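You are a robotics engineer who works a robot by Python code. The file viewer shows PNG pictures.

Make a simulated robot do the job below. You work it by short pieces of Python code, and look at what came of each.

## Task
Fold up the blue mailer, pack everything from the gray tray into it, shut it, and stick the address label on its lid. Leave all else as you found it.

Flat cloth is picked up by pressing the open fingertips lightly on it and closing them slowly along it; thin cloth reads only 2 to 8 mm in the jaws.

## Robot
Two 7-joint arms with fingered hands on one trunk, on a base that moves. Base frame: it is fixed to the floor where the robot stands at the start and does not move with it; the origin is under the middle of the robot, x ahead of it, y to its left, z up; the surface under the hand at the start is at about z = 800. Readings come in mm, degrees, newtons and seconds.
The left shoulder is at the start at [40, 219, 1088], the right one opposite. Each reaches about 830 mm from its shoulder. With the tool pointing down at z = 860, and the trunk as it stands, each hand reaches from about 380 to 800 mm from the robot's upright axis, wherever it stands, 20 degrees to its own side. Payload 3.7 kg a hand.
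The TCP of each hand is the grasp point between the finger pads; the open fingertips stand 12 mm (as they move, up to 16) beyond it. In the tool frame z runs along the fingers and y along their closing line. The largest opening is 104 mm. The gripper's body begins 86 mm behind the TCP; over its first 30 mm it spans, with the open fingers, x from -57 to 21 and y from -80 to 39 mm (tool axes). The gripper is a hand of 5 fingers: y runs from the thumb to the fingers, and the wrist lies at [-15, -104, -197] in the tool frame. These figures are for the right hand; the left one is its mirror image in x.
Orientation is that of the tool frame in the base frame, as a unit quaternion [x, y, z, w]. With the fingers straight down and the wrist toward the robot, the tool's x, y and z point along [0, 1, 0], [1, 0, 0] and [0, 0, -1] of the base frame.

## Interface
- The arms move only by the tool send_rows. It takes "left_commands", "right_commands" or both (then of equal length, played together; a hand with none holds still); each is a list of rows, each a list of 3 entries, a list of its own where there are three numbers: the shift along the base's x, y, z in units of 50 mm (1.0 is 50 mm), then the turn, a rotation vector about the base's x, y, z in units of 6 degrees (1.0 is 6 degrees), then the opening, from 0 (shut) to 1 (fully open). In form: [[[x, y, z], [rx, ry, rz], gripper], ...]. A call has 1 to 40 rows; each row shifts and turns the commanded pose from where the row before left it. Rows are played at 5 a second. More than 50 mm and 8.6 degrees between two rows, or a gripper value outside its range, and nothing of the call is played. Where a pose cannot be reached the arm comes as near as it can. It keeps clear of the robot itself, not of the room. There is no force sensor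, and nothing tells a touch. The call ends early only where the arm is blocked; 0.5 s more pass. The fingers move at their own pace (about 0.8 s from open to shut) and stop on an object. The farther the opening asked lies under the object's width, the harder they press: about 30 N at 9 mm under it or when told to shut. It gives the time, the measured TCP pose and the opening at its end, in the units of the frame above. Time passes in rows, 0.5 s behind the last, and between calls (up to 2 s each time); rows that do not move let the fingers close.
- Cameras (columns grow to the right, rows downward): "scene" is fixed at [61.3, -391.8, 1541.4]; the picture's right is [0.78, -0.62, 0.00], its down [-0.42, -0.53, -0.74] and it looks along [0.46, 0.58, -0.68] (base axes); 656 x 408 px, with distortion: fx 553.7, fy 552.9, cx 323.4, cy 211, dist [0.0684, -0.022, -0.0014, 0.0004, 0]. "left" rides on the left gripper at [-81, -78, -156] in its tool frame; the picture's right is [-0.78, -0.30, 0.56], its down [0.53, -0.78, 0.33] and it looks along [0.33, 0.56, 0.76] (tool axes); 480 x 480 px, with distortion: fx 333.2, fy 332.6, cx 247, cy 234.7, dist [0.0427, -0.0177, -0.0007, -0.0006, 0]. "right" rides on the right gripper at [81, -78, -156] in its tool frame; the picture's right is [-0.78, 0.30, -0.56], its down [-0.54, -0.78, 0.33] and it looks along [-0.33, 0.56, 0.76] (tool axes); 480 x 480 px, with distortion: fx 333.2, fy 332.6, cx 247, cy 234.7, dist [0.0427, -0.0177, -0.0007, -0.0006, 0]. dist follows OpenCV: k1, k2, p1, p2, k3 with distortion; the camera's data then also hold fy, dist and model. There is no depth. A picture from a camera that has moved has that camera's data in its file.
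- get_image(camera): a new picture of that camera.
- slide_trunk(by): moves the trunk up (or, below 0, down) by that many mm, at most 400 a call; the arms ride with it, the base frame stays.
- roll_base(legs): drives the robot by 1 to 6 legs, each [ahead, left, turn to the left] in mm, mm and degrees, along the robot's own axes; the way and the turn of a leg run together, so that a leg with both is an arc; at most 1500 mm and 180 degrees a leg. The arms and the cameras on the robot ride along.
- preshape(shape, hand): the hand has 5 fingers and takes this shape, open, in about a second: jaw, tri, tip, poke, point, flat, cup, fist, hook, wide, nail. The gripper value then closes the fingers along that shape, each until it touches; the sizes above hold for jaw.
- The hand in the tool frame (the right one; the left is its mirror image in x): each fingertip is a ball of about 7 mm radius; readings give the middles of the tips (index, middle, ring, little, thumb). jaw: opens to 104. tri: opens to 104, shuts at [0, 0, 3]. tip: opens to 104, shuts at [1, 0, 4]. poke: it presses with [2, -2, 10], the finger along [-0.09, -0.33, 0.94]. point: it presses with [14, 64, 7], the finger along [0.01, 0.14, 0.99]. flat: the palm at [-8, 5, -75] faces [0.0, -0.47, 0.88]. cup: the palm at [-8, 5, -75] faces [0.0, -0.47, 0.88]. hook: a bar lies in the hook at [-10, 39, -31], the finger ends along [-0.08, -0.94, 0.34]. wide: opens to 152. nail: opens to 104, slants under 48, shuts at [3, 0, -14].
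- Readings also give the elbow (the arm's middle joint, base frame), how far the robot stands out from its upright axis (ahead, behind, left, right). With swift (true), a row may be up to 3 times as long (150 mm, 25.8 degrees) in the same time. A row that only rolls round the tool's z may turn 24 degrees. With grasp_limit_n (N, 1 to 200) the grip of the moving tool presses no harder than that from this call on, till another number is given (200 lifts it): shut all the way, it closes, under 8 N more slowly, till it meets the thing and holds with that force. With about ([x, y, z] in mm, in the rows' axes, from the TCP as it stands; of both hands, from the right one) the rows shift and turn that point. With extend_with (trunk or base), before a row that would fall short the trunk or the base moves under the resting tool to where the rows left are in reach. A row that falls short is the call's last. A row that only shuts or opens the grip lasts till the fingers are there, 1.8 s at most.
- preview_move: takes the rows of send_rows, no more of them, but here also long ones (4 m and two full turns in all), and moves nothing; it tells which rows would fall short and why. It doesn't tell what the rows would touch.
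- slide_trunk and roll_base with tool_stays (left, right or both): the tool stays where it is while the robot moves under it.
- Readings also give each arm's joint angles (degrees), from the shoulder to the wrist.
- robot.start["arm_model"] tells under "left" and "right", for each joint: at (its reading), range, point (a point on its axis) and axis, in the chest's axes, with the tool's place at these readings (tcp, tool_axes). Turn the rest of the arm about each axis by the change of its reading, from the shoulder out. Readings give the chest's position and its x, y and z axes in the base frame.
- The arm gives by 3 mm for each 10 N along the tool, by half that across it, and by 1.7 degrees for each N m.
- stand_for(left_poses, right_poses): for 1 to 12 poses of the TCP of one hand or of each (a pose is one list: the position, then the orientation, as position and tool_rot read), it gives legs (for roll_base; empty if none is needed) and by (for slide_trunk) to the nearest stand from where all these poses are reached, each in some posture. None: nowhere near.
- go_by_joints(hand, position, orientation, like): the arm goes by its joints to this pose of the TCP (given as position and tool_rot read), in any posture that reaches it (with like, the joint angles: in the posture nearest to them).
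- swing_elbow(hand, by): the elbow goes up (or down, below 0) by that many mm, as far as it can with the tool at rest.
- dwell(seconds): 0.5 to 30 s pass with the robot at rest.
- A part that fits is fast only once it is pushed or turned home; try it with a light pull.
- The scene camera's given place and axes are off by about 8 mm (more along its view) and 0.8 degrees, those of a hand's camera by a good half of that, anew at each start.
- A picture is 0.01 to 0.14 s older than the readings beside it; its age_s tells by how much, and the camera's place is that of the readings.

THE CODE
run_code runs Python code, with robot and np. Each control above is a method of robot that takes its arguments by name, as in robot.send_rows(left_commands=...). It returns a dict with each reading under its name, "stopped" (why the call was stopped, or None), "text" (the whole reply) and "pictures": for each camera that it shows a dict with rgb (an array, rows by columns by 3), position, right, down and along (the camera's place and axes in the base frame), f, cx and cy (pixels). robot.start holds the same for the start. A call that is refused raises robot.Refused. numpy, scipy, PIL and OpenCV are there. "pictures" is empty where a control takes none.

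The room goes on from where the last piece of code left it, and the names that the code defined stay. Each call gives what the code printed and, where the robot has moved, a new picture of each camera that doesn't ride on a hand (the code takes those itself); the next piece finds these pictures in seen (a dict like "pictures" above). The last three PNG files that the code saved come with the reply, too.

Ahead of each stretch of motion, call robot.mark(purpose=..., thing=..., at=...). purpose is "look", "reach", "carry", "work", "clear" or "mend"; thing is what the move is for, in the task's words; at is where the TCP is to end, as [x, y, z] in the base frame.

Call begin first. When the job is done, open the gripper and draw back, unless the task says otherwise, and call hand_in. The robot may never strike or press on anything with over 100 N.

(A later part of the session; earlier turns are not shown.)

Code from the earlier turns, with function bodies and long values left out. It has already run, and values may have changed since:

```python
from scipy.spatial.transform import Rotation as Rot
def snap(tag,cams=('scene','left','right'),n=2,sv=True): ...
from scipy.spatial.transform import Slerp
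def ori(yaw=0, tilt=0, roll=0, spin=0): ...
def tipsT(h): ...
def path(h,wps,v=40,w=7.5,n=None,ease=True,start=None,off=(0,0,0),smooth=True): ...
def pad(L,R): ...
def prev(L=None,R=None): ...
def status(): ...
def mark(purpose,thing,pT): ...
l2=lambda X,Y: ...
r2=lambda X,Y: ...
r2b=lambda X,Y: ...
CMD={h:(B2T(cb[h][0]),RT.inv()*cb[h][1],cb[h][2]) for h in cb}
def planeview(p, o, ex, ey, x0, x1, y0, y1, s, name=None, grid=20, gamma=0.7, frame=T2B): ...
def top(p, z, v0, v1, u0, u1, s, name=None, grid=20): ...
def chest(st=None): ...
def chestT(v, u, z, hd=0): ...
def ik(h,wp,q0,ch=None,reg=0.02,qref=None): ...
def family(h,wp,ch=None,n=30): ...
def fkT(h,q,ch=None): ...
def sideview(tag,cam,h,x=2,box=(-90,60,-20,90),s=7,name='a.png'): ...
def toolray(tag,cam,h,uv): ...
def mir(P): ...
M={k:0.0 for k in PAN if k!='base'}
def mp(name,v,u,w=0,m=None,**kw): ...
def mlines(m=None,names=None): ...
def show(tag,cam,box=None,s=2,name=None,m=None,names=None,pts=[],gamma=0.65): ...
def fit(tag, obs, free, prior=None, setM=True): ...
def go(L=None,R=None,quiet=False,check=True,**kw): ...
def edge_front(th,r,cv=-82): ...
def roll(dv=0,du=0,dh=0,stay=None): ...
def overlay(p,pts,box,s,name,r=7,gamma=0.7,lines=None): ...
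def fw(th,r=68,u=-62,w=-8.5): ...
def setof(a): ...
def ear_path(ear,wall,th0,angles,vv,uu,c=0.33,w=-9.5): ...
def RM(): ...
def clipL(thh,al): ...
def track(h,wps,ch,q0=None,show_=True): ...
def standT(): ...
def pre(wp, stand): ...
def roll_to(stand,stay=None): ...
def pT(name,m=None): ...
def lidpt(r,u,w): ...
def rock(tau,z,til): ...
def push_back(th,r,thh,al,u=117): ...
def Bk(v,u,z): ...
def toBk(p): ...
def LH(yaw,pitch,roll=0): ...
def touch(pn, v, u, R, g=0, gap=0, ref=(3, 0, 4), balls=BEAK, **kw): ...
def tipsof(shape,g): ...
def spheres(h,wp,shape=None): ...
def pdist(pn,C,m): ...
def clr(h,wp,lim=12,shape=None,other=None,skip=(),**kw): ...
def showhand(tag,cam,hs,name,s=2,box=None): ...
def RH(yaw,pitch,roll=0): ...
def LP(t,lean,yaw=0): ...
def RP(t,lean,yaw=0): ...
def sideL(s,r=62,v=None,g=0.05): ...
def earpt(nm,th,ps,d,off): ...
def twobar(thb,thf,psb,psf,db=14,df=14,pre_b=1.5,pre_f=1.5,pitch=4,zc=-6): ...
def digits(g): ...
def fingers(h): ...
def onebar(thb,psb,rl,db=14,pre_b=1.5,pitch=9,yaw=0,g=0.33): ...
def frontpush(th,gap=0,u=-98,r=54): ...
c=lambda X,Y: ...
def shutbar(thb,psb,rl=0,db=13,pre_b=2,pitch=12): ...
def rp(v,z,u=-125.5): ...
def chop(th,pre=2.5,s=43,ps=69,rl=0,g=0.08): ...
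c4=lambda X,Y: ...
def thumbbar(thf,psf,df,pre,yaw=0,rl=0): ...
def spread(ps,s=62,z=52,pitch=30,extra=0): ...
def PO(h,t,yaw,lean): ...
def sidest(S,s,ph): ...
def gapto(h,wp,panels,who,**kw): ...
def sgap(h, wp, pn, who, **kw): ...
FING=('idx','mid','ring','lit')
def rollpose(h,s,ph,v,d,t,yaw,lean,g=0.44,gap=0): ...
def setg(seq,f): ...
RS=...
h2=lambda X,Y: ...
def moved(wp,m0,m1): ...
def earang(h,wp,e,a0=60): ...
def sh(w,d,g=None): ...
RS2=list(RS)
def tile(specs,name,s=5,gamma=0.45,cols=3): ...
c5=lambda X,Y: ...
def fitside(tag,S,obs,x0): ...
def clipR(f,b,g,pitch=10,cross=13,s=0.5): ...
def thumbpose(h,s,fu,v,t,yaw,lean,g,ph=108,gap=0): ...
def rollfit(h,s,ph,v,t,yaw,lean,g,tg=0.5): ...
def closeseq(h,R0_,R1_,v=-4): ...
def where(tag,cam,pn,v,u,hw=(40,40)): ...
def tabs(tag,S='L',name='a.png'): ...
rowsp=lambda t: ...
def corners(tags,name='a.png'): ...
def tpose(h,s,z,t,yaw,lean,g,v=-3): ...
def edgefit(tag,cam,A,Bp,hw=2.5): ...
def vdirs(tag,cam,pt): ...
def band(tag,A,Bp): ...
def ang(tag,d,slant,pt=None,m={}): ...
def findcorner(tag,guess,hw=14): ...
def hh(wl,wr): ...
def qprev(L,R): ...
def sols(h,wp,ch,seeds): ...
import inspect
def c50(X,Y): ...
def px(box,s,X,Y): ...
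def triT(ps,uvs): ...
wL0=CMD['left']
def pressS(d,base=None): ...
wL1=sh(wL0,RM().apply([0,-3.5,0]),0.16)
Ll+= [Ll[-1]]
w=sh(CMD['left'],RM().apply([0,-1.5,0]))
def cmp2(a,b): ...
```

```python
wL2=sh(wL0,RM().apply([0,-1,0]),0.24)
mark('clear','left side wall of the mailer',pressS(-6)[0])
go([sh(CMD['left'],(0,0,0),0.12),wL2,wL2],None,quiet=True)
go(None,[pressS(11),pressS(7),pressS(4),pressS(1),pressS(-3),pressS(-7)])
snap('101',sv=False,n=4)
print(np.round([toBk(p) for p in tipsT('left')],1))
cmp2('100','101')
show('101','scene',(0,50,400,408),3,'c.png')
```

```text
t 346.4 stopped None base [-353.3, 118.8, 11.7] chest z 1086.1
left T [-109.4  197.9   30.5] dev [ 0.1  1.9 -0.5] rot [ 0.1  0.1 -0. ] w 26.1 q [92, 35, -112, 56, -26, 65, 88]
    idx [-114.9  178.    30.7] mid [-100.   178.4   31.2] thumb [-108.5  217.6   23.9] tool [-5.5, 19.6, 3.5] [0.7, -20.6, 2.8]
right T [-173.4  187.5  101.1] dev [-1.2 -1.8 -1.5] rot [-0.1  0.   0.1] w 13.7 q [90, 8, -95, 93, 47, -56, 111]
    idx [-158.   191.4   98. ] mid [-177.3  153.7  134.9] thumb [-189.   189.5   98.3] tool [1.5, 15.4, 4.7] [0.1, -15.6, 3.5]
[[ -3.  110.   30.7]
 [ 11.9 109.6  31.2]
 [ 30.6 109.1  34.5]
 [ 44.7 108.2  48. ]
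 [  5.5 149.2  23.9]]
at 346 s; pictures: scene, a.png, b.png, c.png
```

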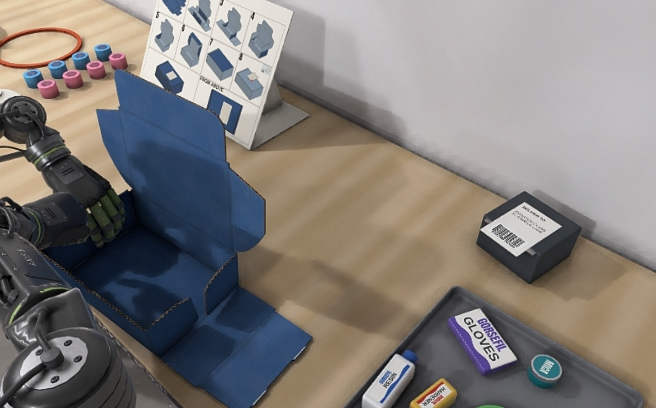

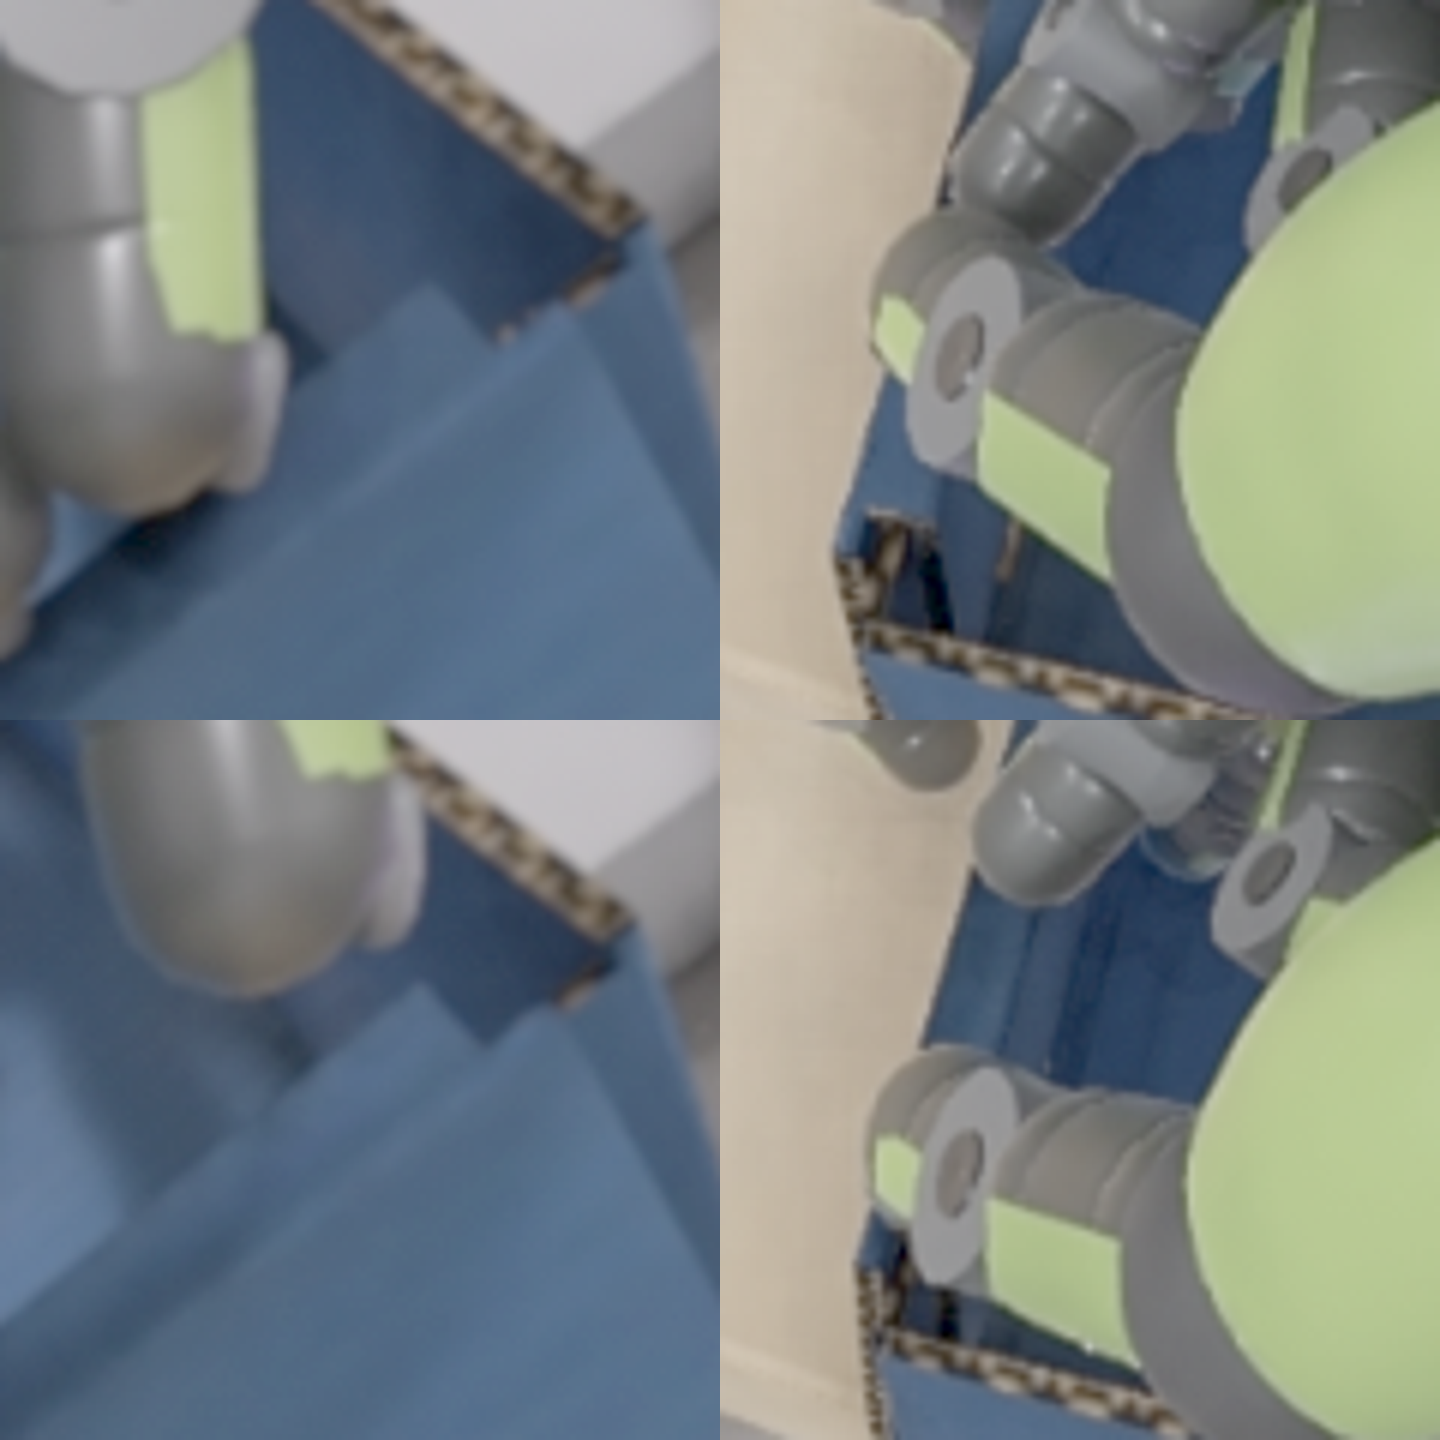

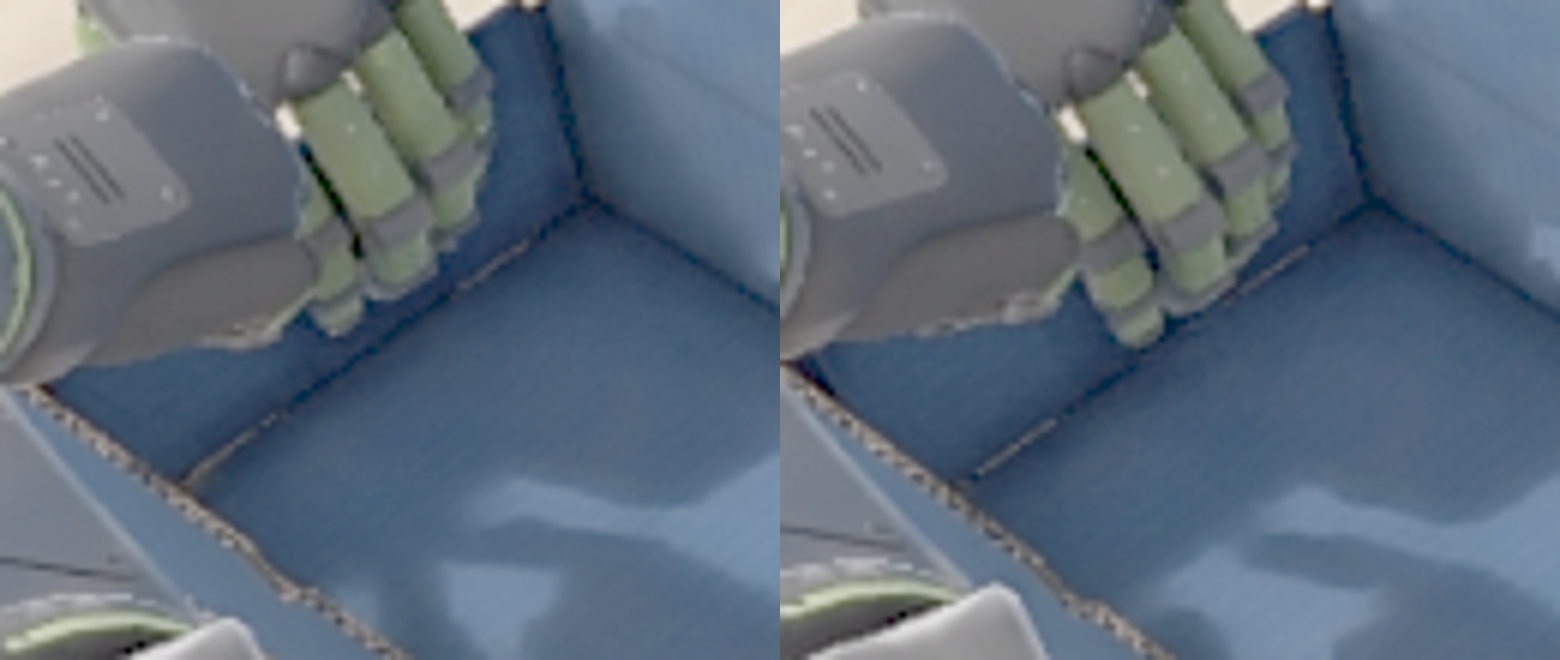

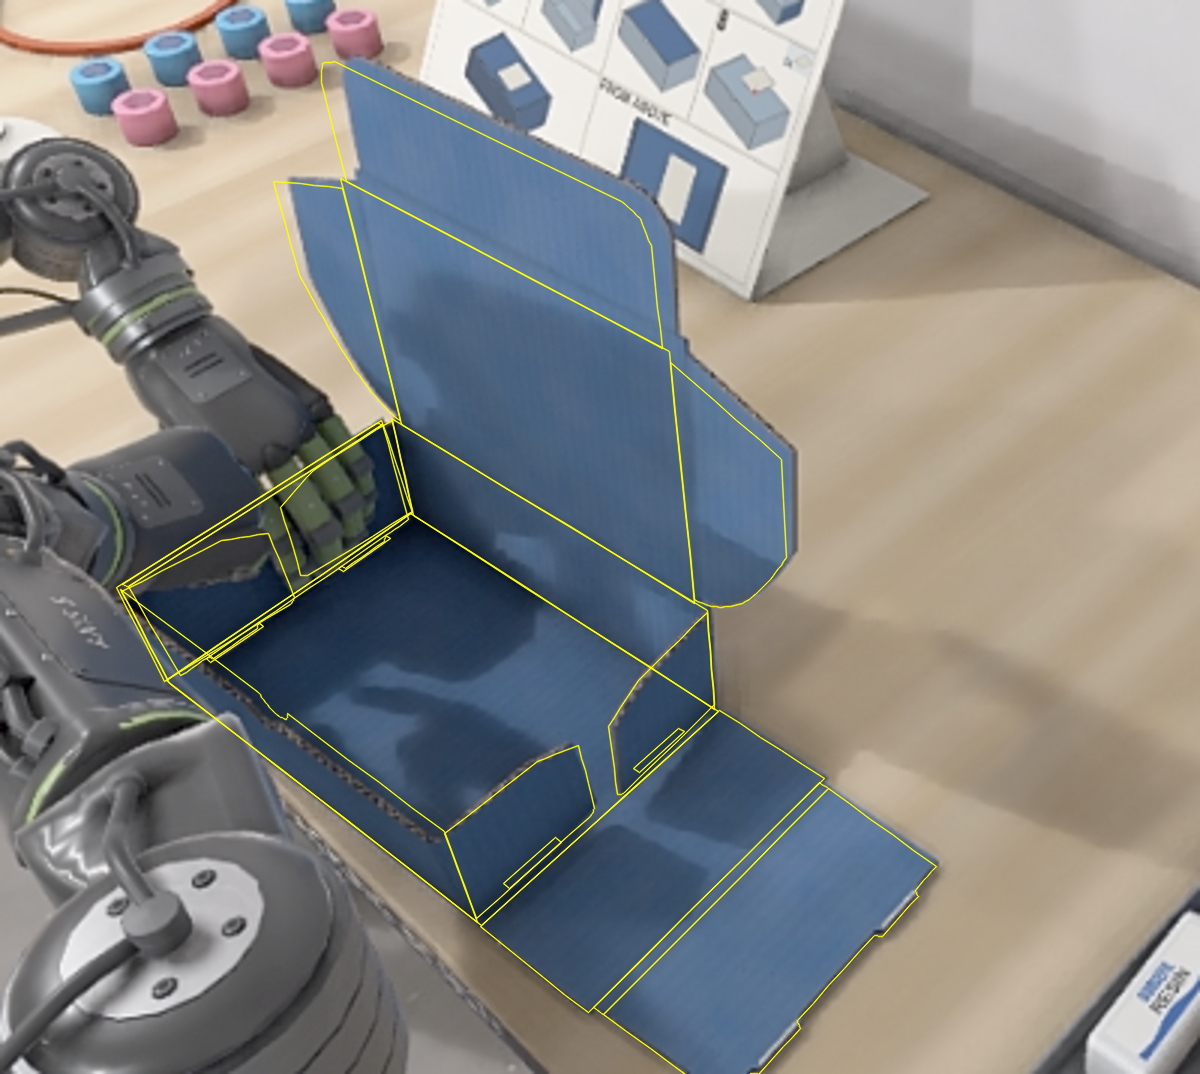

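```python
M.update(tL=84,iL=96)
obs=[('scene','iR',79.6,-293,c50(938,864)),('scene','sR',86.5,-210,c50(826,777)),('scene','front',-163.5,-129.5,c50(436,839)),('scene','back',163.5,-129.5,c50(711,609)),('scene','flR',301.5,-190,c50(794,452))]
fit('101',obs,['front','back','lid'])
print(RS); print(RS2)
for r in RS2:
    w,st=rollpose('right',*r)
    N,C,rr=spheres('right',w); low=(C[:,2]-rr); i=low.argmin()
    print(r,np.round(toBk(w[0]),0),'lowest',N[i],round(low[i]),'toolz',np.round(w[1].as_matrix()[:,2],2),'tooly',np.round(w[1].as_matrix()[:,1],2))
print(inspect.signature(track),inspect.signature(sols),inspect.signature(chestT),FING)
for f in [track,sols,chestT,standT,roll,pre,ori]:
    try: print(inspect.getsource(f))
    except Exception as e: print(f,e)
```

```text
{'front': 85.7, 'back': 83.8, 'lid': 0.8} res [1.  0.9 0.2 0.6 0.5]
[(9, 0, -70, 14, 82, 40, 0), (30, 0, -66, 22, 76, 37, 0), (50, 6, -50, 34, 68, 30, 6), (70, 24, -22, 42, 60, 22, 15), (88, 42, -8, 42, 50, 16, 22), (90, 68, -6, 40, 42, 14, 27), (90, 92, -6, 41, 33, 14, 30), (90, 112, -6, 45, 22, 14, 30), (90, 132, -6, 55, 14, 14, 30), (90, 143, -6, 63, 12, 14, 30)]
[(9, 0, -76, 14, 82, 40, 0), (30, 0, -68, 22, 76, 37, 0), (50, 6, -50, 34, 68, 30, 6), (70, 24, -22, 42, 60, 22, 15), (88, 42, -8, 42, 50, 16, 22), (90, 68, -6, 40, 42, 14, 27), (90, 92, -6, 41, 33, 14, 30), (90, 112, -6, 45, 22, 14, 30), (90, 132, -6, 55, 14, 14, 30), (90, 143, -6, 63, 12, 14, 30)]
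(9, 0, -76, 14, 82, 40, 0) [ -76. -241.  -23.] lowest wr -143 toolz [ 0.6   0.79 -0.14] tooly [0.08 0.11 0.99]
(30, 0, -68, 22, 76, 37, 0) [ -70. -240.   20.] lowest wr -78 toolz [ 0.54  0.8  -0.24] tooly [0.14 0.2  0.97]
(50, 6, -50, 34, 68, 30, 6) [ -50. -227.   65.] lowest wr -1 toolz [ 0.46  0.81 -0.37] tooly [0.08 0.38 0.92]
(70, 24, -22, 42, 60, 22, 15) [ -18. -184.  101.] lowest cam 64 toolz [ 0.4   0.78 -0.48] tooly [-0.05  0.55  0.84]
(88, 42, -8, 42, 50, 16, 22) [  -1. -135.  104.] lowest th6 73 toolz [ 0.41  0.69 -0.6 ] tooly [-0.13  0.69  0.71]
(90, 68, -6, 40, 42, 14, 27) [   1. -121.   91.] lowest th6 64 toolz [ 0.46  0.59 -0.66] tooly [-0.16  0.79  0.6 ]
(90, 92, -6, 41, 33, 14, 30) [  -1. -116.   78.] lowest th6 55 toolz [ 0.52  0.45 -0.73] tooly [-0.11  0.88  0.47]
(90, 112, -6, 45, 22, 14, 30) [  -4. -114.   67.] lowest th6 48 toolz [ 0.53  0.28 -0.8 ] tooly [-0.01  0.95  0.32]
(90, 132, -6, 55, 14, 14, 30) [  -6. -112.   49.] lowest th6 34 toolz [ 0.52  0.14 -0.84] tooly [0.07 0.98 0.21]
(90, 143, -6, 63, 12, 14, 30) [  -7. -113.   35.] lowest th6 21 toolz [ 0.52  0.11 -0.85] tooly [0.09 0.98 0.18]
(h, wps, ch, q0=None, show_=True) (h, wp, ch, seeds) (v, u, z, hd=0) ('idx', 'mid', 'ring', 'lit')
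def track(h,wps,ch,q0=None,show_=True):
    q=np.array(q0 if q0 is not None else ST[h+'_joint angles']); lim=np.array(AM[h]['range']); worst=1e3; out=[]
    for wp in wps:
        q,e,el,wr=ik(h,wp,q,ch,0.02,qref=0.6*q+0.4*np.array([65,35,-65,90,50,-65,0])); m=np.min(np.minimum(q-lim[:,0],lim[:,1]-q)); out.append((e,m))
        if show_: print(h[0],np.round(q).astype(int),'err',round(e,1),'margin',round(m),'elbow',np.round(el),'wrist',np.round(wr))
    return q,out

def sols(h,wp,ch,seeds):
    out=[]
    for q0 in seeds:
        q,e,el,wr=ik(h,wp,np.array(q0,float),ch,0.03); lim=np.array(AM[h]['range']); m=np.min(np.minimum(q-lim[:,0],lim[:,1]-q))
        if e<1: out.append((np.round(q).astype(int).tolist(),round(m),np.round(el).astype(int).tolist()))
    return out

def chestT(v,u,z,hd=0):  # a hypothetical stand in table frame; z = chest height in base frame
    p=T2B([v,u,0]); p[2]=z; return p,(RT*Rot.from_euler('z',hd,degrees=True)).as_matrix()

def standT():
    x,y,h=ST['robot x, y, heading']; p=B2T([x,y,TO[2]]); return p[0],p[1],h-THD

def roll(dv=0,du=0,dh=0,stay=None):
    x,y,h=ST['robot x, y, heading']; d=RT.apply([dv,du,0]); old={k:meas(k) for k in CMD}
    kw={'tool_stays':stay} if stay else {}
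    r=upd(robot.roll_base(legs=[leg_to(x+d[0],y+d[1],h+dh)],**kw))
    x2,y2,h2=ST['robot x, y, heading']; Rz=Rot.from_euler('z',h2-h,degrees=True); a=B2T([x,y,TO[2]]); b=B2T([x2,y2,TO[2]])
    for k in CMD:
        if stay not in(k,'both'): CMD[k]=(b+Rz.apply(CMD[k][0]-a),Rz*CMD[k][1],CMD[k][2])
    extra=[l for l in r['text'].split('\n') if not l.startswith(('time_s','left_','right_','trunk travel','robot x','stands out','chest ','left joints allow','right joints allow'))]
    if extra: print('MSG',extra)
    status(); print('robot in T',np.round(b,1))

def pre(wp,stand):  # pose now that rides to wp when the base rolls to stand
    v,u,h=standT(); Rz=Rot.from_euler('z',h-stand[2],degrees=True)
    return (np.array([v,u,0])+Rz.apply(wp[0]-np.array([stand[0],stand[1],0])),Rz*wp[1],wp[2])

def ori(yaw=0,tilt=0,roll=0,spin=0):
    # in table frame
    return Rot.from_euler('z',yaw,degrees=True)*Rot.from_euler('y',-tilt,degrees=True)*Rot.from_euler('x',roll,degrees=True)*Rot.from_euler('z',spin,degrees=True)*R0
at 346 s; pictures: none, as the robot has not moved
```

```python
M0=dict(M); M2=dict(M); M2.update(dv=-177,du=70,yaw=0)
ch=chestT(*standT()[:2],1088,standT()[2])
M.update(M2); w0,_=rollpose('right',*RS2[0]); Rent=w0[1]; RC=RH(-20,28,0); M.update(M0)
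Sl=Slerp([0,1],Rot.concatenate([RC,Rent]))
wA=(np.array([-176,150,122.]),RH(-3,50,0),0.16)
wC=(np.array([-190,0,135.]),RC,0.16)
wD=(np.array([-275,-120,115.]),Sl(0.55),0.16)
wE=(np.array([-325,-185,45.]),Sl(0.95),0.16)
seqR=path('right',[wA,wC,wD,wE],v=42,w=7.8)
print(len(seqR),qprev(None,seqR))
q,out=track('right',seqR[1::2],ch)
for w in seqR[::2]: print(np.round(w[0]),end=' '); clr('right',w,25)
print(np.round(w0[0]))
```

```text
18 ok
r [ 72  18 -73  98  48 -57  88] err 0.0 margin 41 elbow [-355. -278.  201.] wrist [-264.   -6.  263.]
r [ 59  32 -57 102  69 -49  62] err 0.0 margin 42 elbow [-407. -351.  154.] wrist [-244. -124.  242.]
r [ 46  38 -42 100  93 -49  35] err 0.0 margin 44 elbow [-454. -383.  123.] wrist [-233. -213.  213.]
r [ 35  47 -35 110  93 -39  25] err 0.0 margin 34 elbow [-509. -421.  115.] wrist [-283. -252.  196.]
r [ 17  52 -23 119  96 -29   7] err 0.0 margin 25 elbow [-574. -440.  101.] wrist [-337. -281.  169.]
r [ -4  37   1 123 100 -37 -20] err 0.0 margin 21 elbow [-648. -388.   36.] wrist [-384. -306.  133.]
r [-12  18  16 121 108 -53 -47] err 0.0 margin 23 elbow [-693. -296.   -9.] wrist [-417. -328.   87.]
r [-13   4  28 113 116 -70 -72] err 0.0 margin 27 elbow [-703. -223.  -23.] wrist [-441. -347.   24.]
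r [-11  -2  34 105 120 -81 -85] err 0.0 margin 21 elbow [-695. -194.  -26.] wrist [-451. -358.  -21.]
[-174.  174.  112.] [-180.  104.  128.] [-187.   21.  135.] [-201.  -30.  134.] [-227.  -68.  129.] [-257.  -99.  122.] [-281. -129.  111.] [-303. -157.   86.] [-321. -180.   54.] [-253. -171.  -23.]
at 346 s; pictures: scene
```

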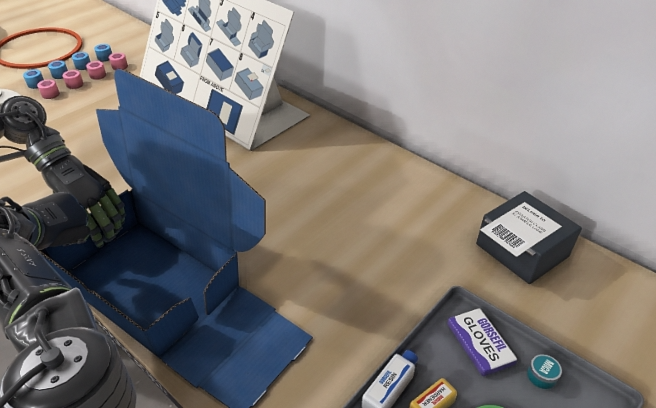

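```python
wP=(Bk(3.5,128.8,31),PO('left',11,-1.5,1),0.0)
print(np.round(wP[0],1),np.round(wL0[0],1),np.round(np.degrees((wP[1]*wL0[1].inv()).as_rotvec()),1))
wP=(wP[0],wL0[1],0.0)
n0=6; n1=len(seqR)-n0
seqL=[(wP[0],wP[1],g) for g in (0.24,0.18,0.12,0.06,0,0)]
vv=np.ones(n1); vv[[0,-1]]=0.45; vv[[1,-2]]=0.85; ff=np.cumsum(vv)/vv.sum()
Ms=[dict(M0) for i in range(n0)]
for f in ff:
    m=dict(M0); m.update({k:M0[k]+(M2[k]-M0[k])*f for k in('dv','du','yaw')}); Ms.append(m); seqL.append(sh(moved(wP,M0,m),(0,0,0.5)))
for i in range(0,len(seqR),2):
    M.update(Ms[i]); print(i,np.round(seqR[i][0]),clr('right',seqR[i],25,other=seqL[i]))
M.update(M0); print(qprev(seqL,seqR))
```

```text
[-109.4  197.1   31. ] [-109.5  197.    31. ] [-0.  -0.   1.6]
0 [-174.  174.  112.] HAND:idx5-idx0 18
2 [-180.  104.  128.] 
4 [-187.   21.  135.] 
6 [-201.  -30.  134.] 
8 [-227.  -68.  129.] 
10 [-257.  -99.  122.] 
12 [-281. -129.  111.] 
14 [-303. -157.   86.] 
16 [-321. -180.   54.] 
ok
at 346 s; pictures: scene
```

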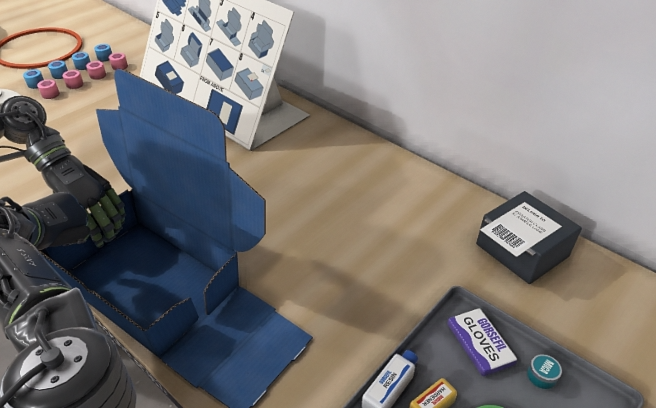

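```python
mark('carry','mailer, to the bench edge',seqL[-1][0])
go(seqL,seqR,grasp_limit_n=16)
M.update(M2)
snap('102',sv=False)
show('102','scene',(0,50,400,408),3,'a.png')
show('102','left',None,2,'b.png')
show('102','right',None,2,'c.png')
```

```text
t 351.2 stopped None base [-353.3, 118.7, 11.7] chest z 1090.3
left T [-172.9  201.    32.1] dev [0.6 2.2 0.6] rot [0.2 0.  0.3] w 7.8 q [96, 46, -116, 76, -28, 57, 91]
    idx [-179.1  189.1   30.8] mid [-162.2  191.    30.6] thumb [-173.5  209.2   28.6] tool [-5.6, 11.7, 3.5] [-1.0, -8.7, 1.9]
right T [-324.6 -186.5   43.3] dev [ 0.4 -1.5 -1.7] rot [-0.  -0.2 -0.1] w 15.4 q [-21, 17, 17, 105, 142, -64, -102]
    idx [-320.4 -180.3   57.6] mid [-346.8 -228.8   47.6] thumb [-325.  -185.5   27.4] tool [1.5, 15.4, 4.7] [0.1, -15.6, 3.5]
at 351 s; pictures: scene, a.png, b.png, c.png
```

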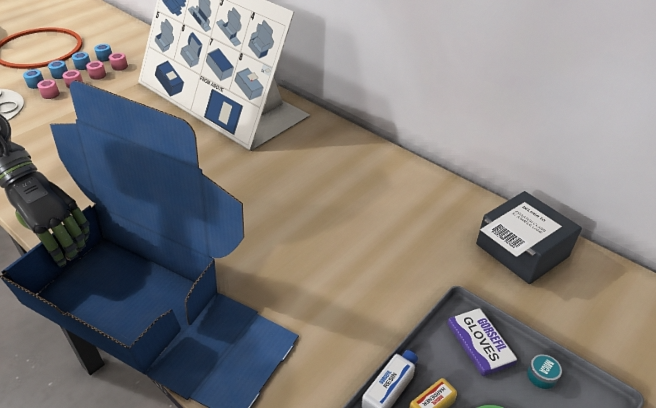

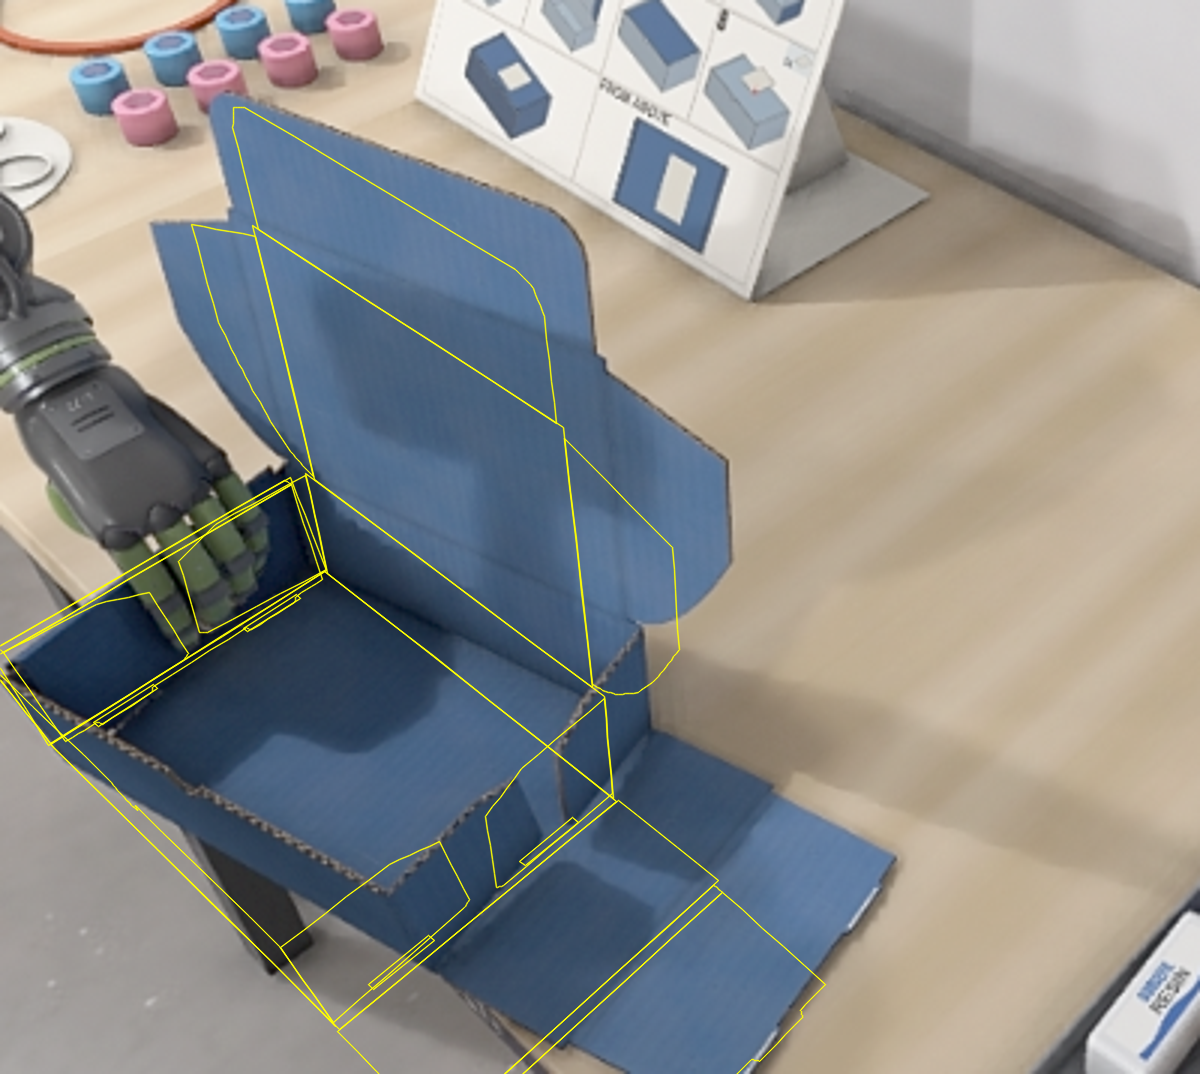

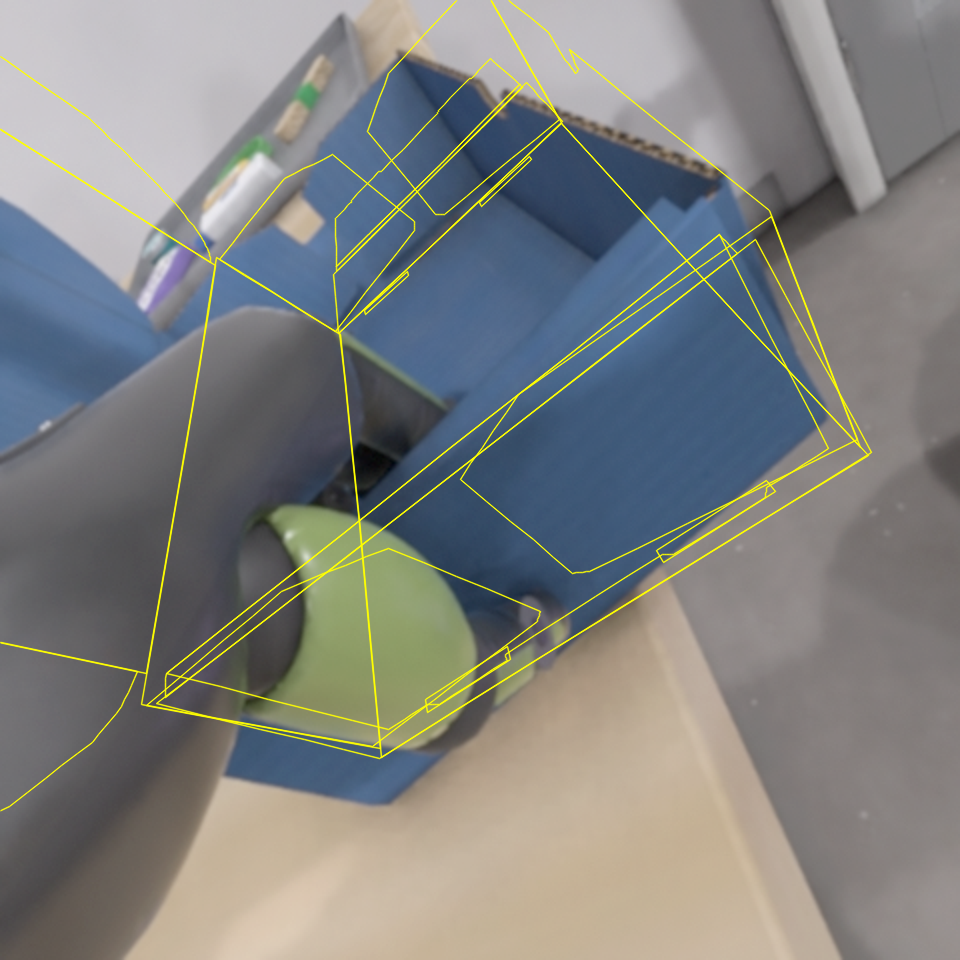

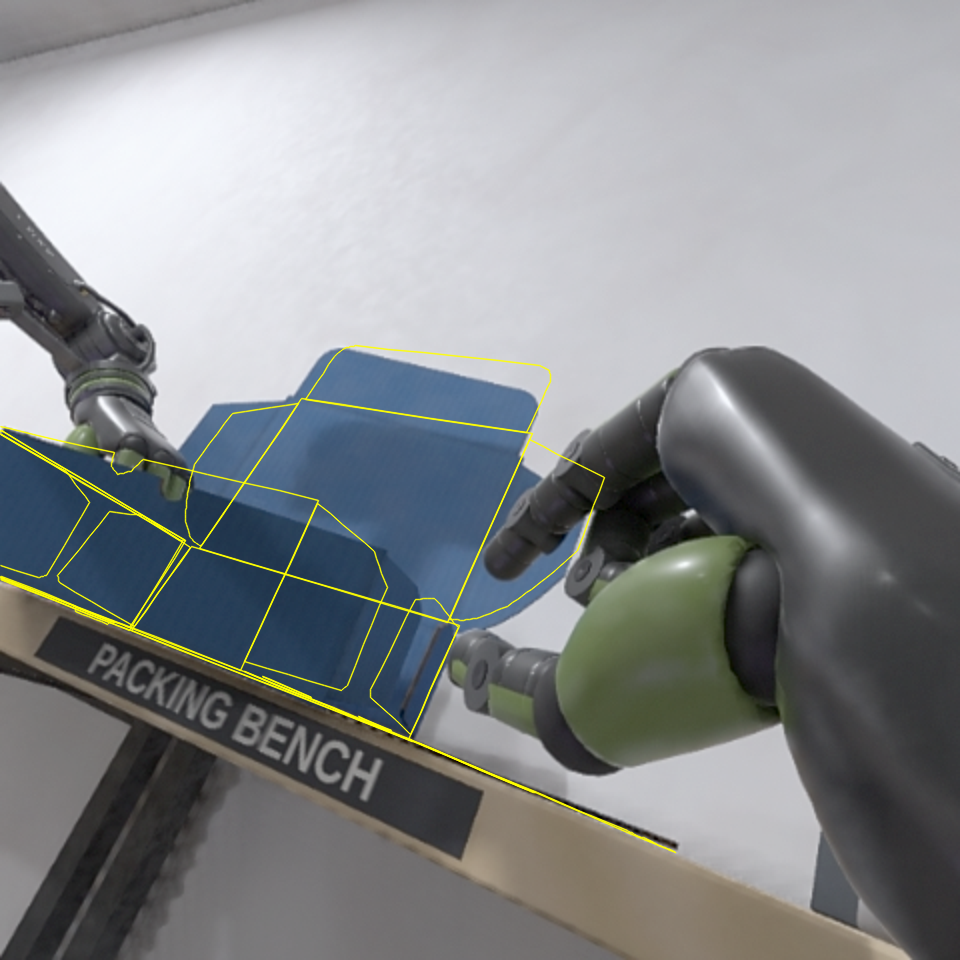

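```python
obs=[('scene','iR',79.6,-293,c50(897,857)),('scene','sR',86.5,-210,c50(774,786)),('scene','sR',-86.5,-210,c50(565,1048)),('scene','front',-163.5,-129.5,c50(384,892)),('scene','back',163.5,-129.5,c50(643,627)),('scene','flR',301.5,-190,c50(727,461)),('left','sL',-86.5,132.5,h2(827,416)),('left','sL',86.5,132.5,h2(388,803))]
fit('102',obs,['dv','du','yaw','front','back','lid'])
show('102','scene',(0,50,400,408),3,'a.png')
tile([('101','left',(300,80,380,160)),('102','left',(300,60,380,140))],'b.png',8,gamma=0.5,cols=2)
tile([where('101','scene','iL',45,295,(25,25)),where('102','scene','iL',45,295,(25,25)),where('102','scene','iL',-45,295,(25,25))],'c.png',9,gamma=0.4)
```

```text
{'dv': -153.1, 'du': 71.7, 'yaw': 10.4, 'front': 83.0, 'back': 84.4, 'lid': 0.1} res [0.9 0.5 1.1 0.7 0.2 0.8 0.6 0.9]
at 351 s; pictures: a.png, b.png, c.png
```

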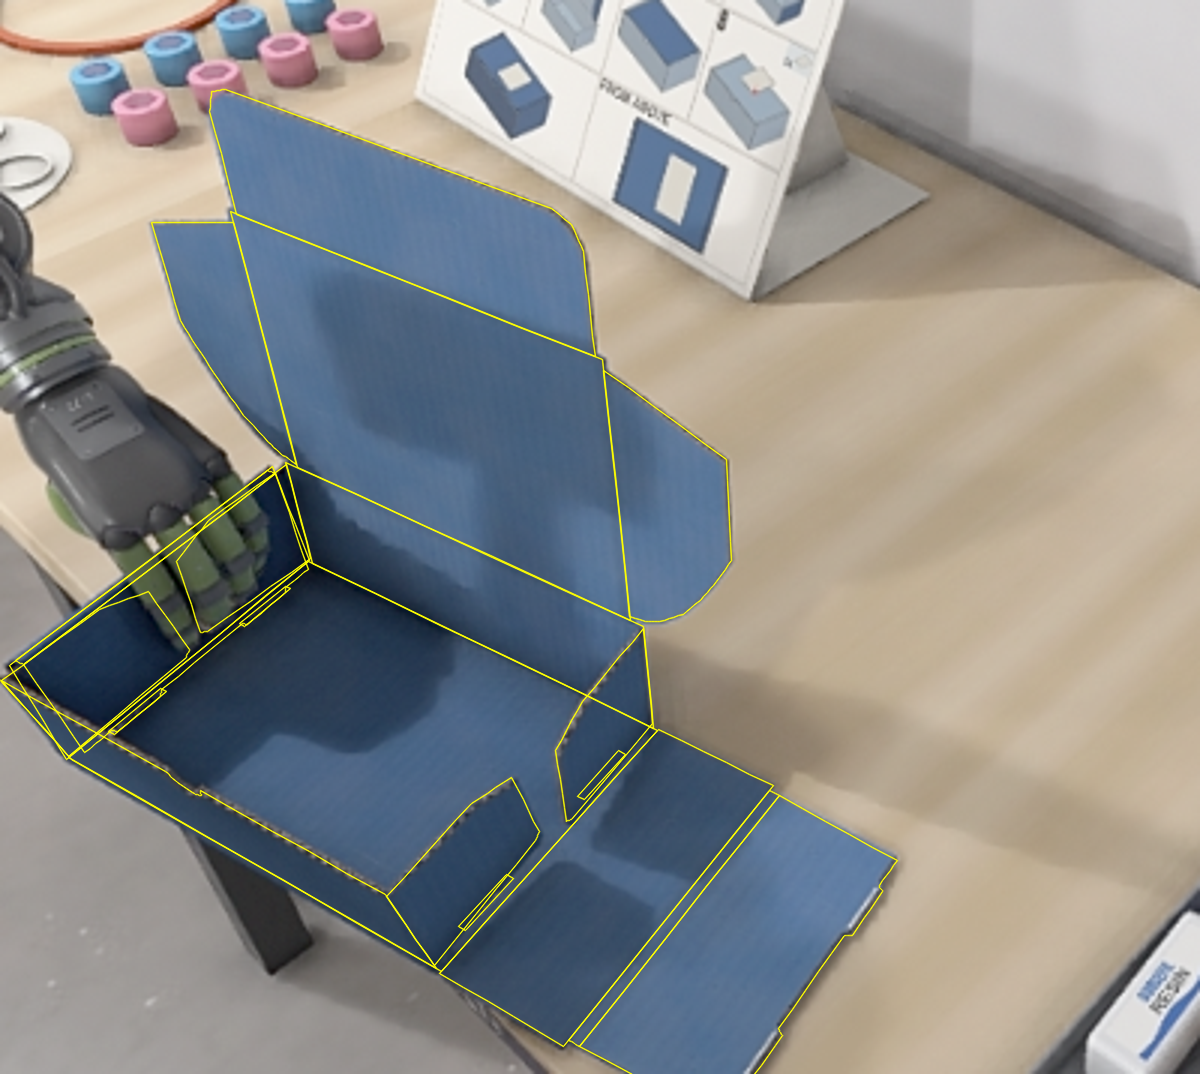

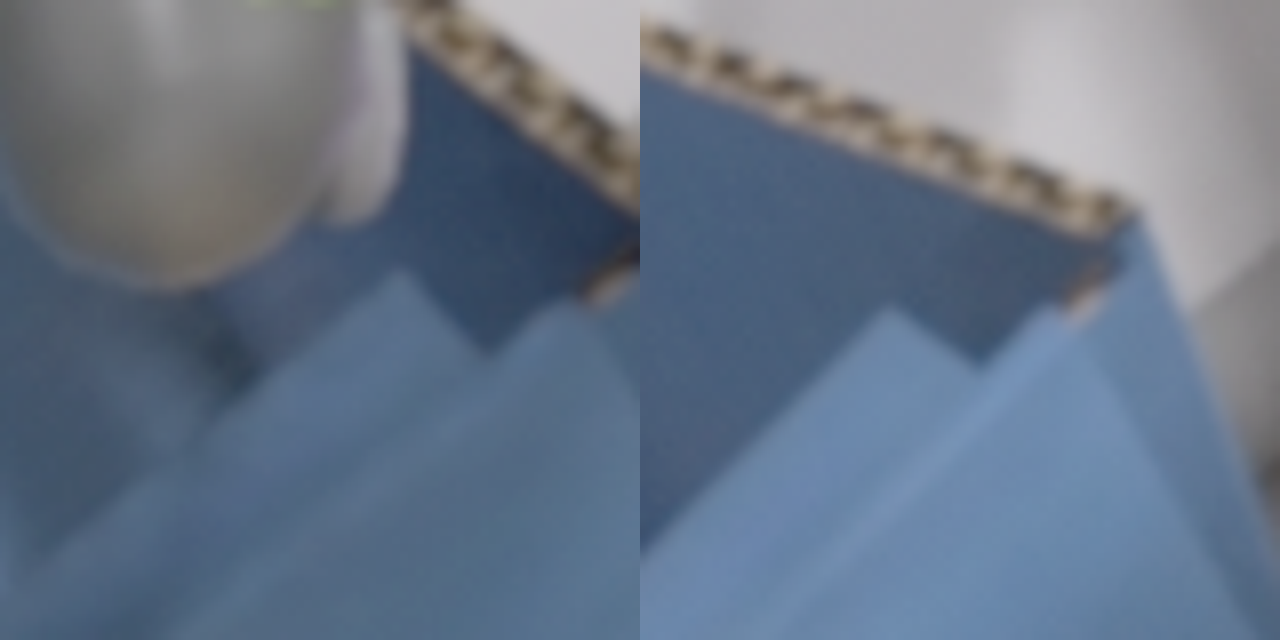

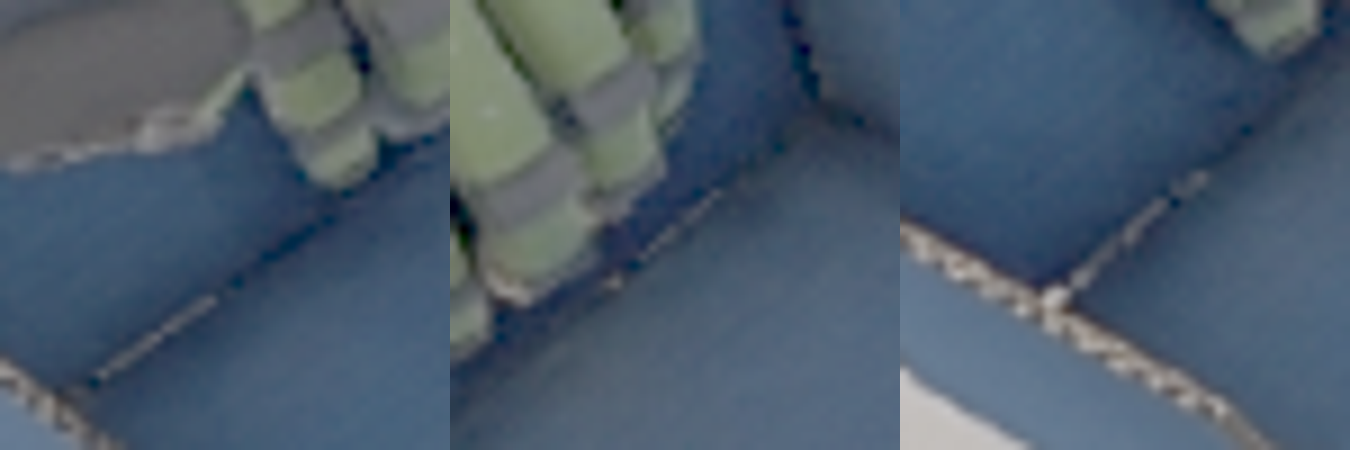

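```python
wq=CMD['left']
def turned(w,a,d=(0,0,0)): return (w[0]+np.array(d,float),Rot.from_euler('z',a,degrees=True)*w[1],w[2])
seq=[wq,turned(wq,-1.5,(0,0,1)),turned(wq,-3,(0,0,1.5)),turned(wq,-4,(0,0,1)),turned(wq,-4,(0,0,0))]
go(seq,None,grasp_limit_n=200)
snap('103',sv=False)
show('103','scene',(0,50,400,408),3,'a.png',m=M2)
show('103','left',None,2,'b.png',m=M2)
```

```text
t 352.7 stopped None base [-353.3, 118.7, 11.7] chest z 1090.3
left T [-173.5  199.8   31.8] dev [0.  1.  0.3] rot [ 0.4 -0.1  0.1] w 5.3 q [95, 44, -115, 74, -28, 61, 88]
    idx [-182.8  192.    30.8] mid [-165.2  189.4   30.1] thumb [-171.7  208.    28. ] tool [-8.3, 8.5, 2.5] [0.7, -8.9, 2.2]
right T [-324.7 -186.5   43.2] dev [ 0.3 -1.5 -1.8] rot [-0.  -0.1 -0.3] w 15.4 q [-21, 17, 17, 105, 142, -64, -102]
    idx [-320.5 -180.3   57.5] mid [-347.1 -228.7   47.5] thumb [-325.1 -185.4   27.3] tool [1.5, 15.4, 4.7] [0.1, -15.6, 3.5]
at 353 s; pictures: scene, a.png, b.png
```

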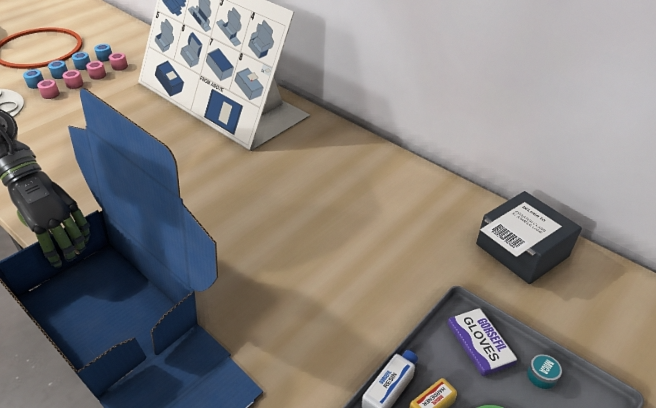

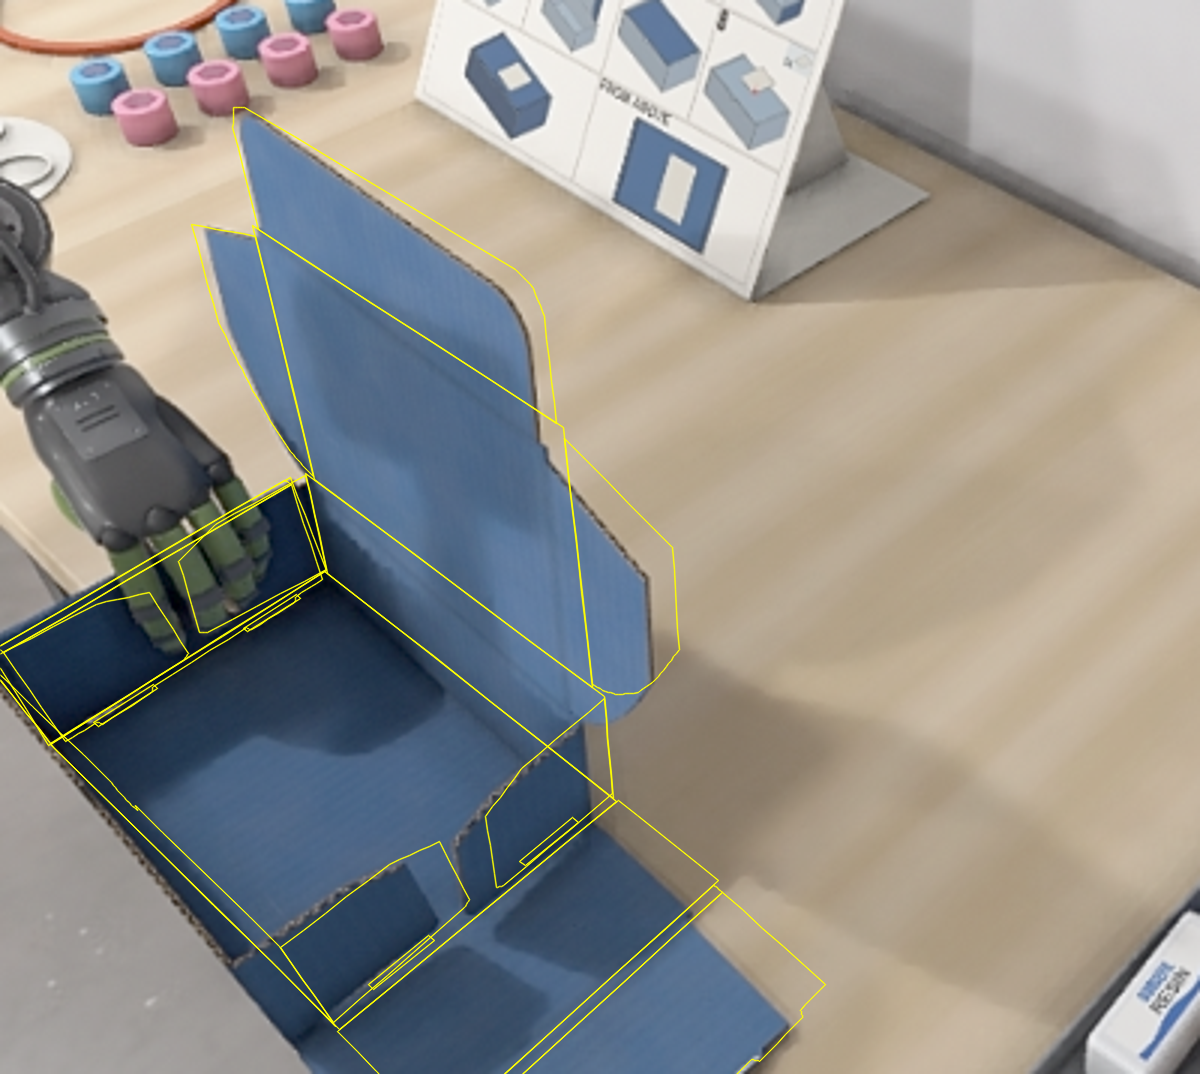

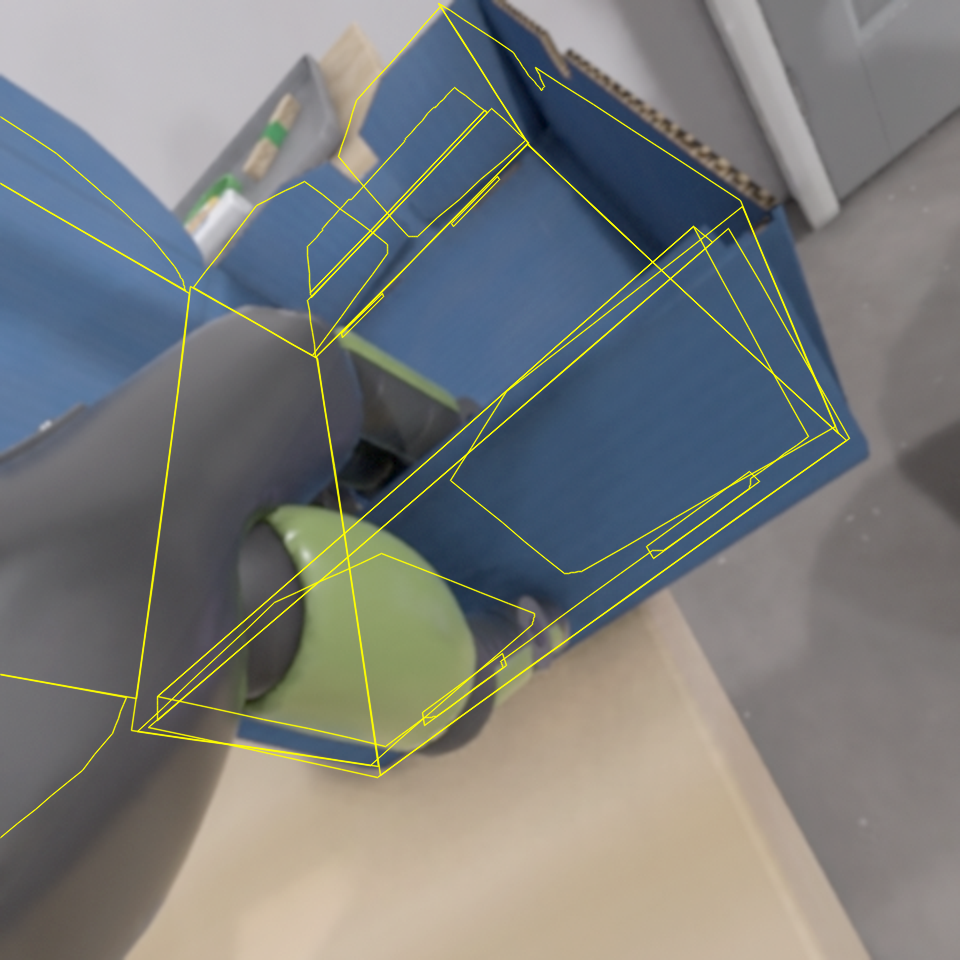

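```python
obs=[('scene','iR',79.6,-293,c50(789,1025)),('scene','sR',86.5,-210,c50(691,916)),('scene','front',-163.5,-129.5,c50(234,962)),('scene','back',163.5,-129.5,c50(581,724)),('scene','flR',301.5,-190,c50(649,577)),('left','sL',-86.5,132.5,h2(868,453)),('left','sL',86.5,132.5,h2(380,776))]
fit('103',obs,['dv','du','yaw','front','back','lid'])
show('103','scene',(0,50,400,408),3,'a.png')
show('103','right',None,2,'b.png')
show('103','left',None,2,'c.png')
```

```text
{'dv': -185.1, 'du': 73.1, 'yaw': -3.4, 'front': 84.5, 'back': 85.2, 'lid': -2.5} res [0.9 2.5 0.5 1.7 1.5 1.7 4.4]
at 353 s; pictures: a.png, b.png, c.png
```

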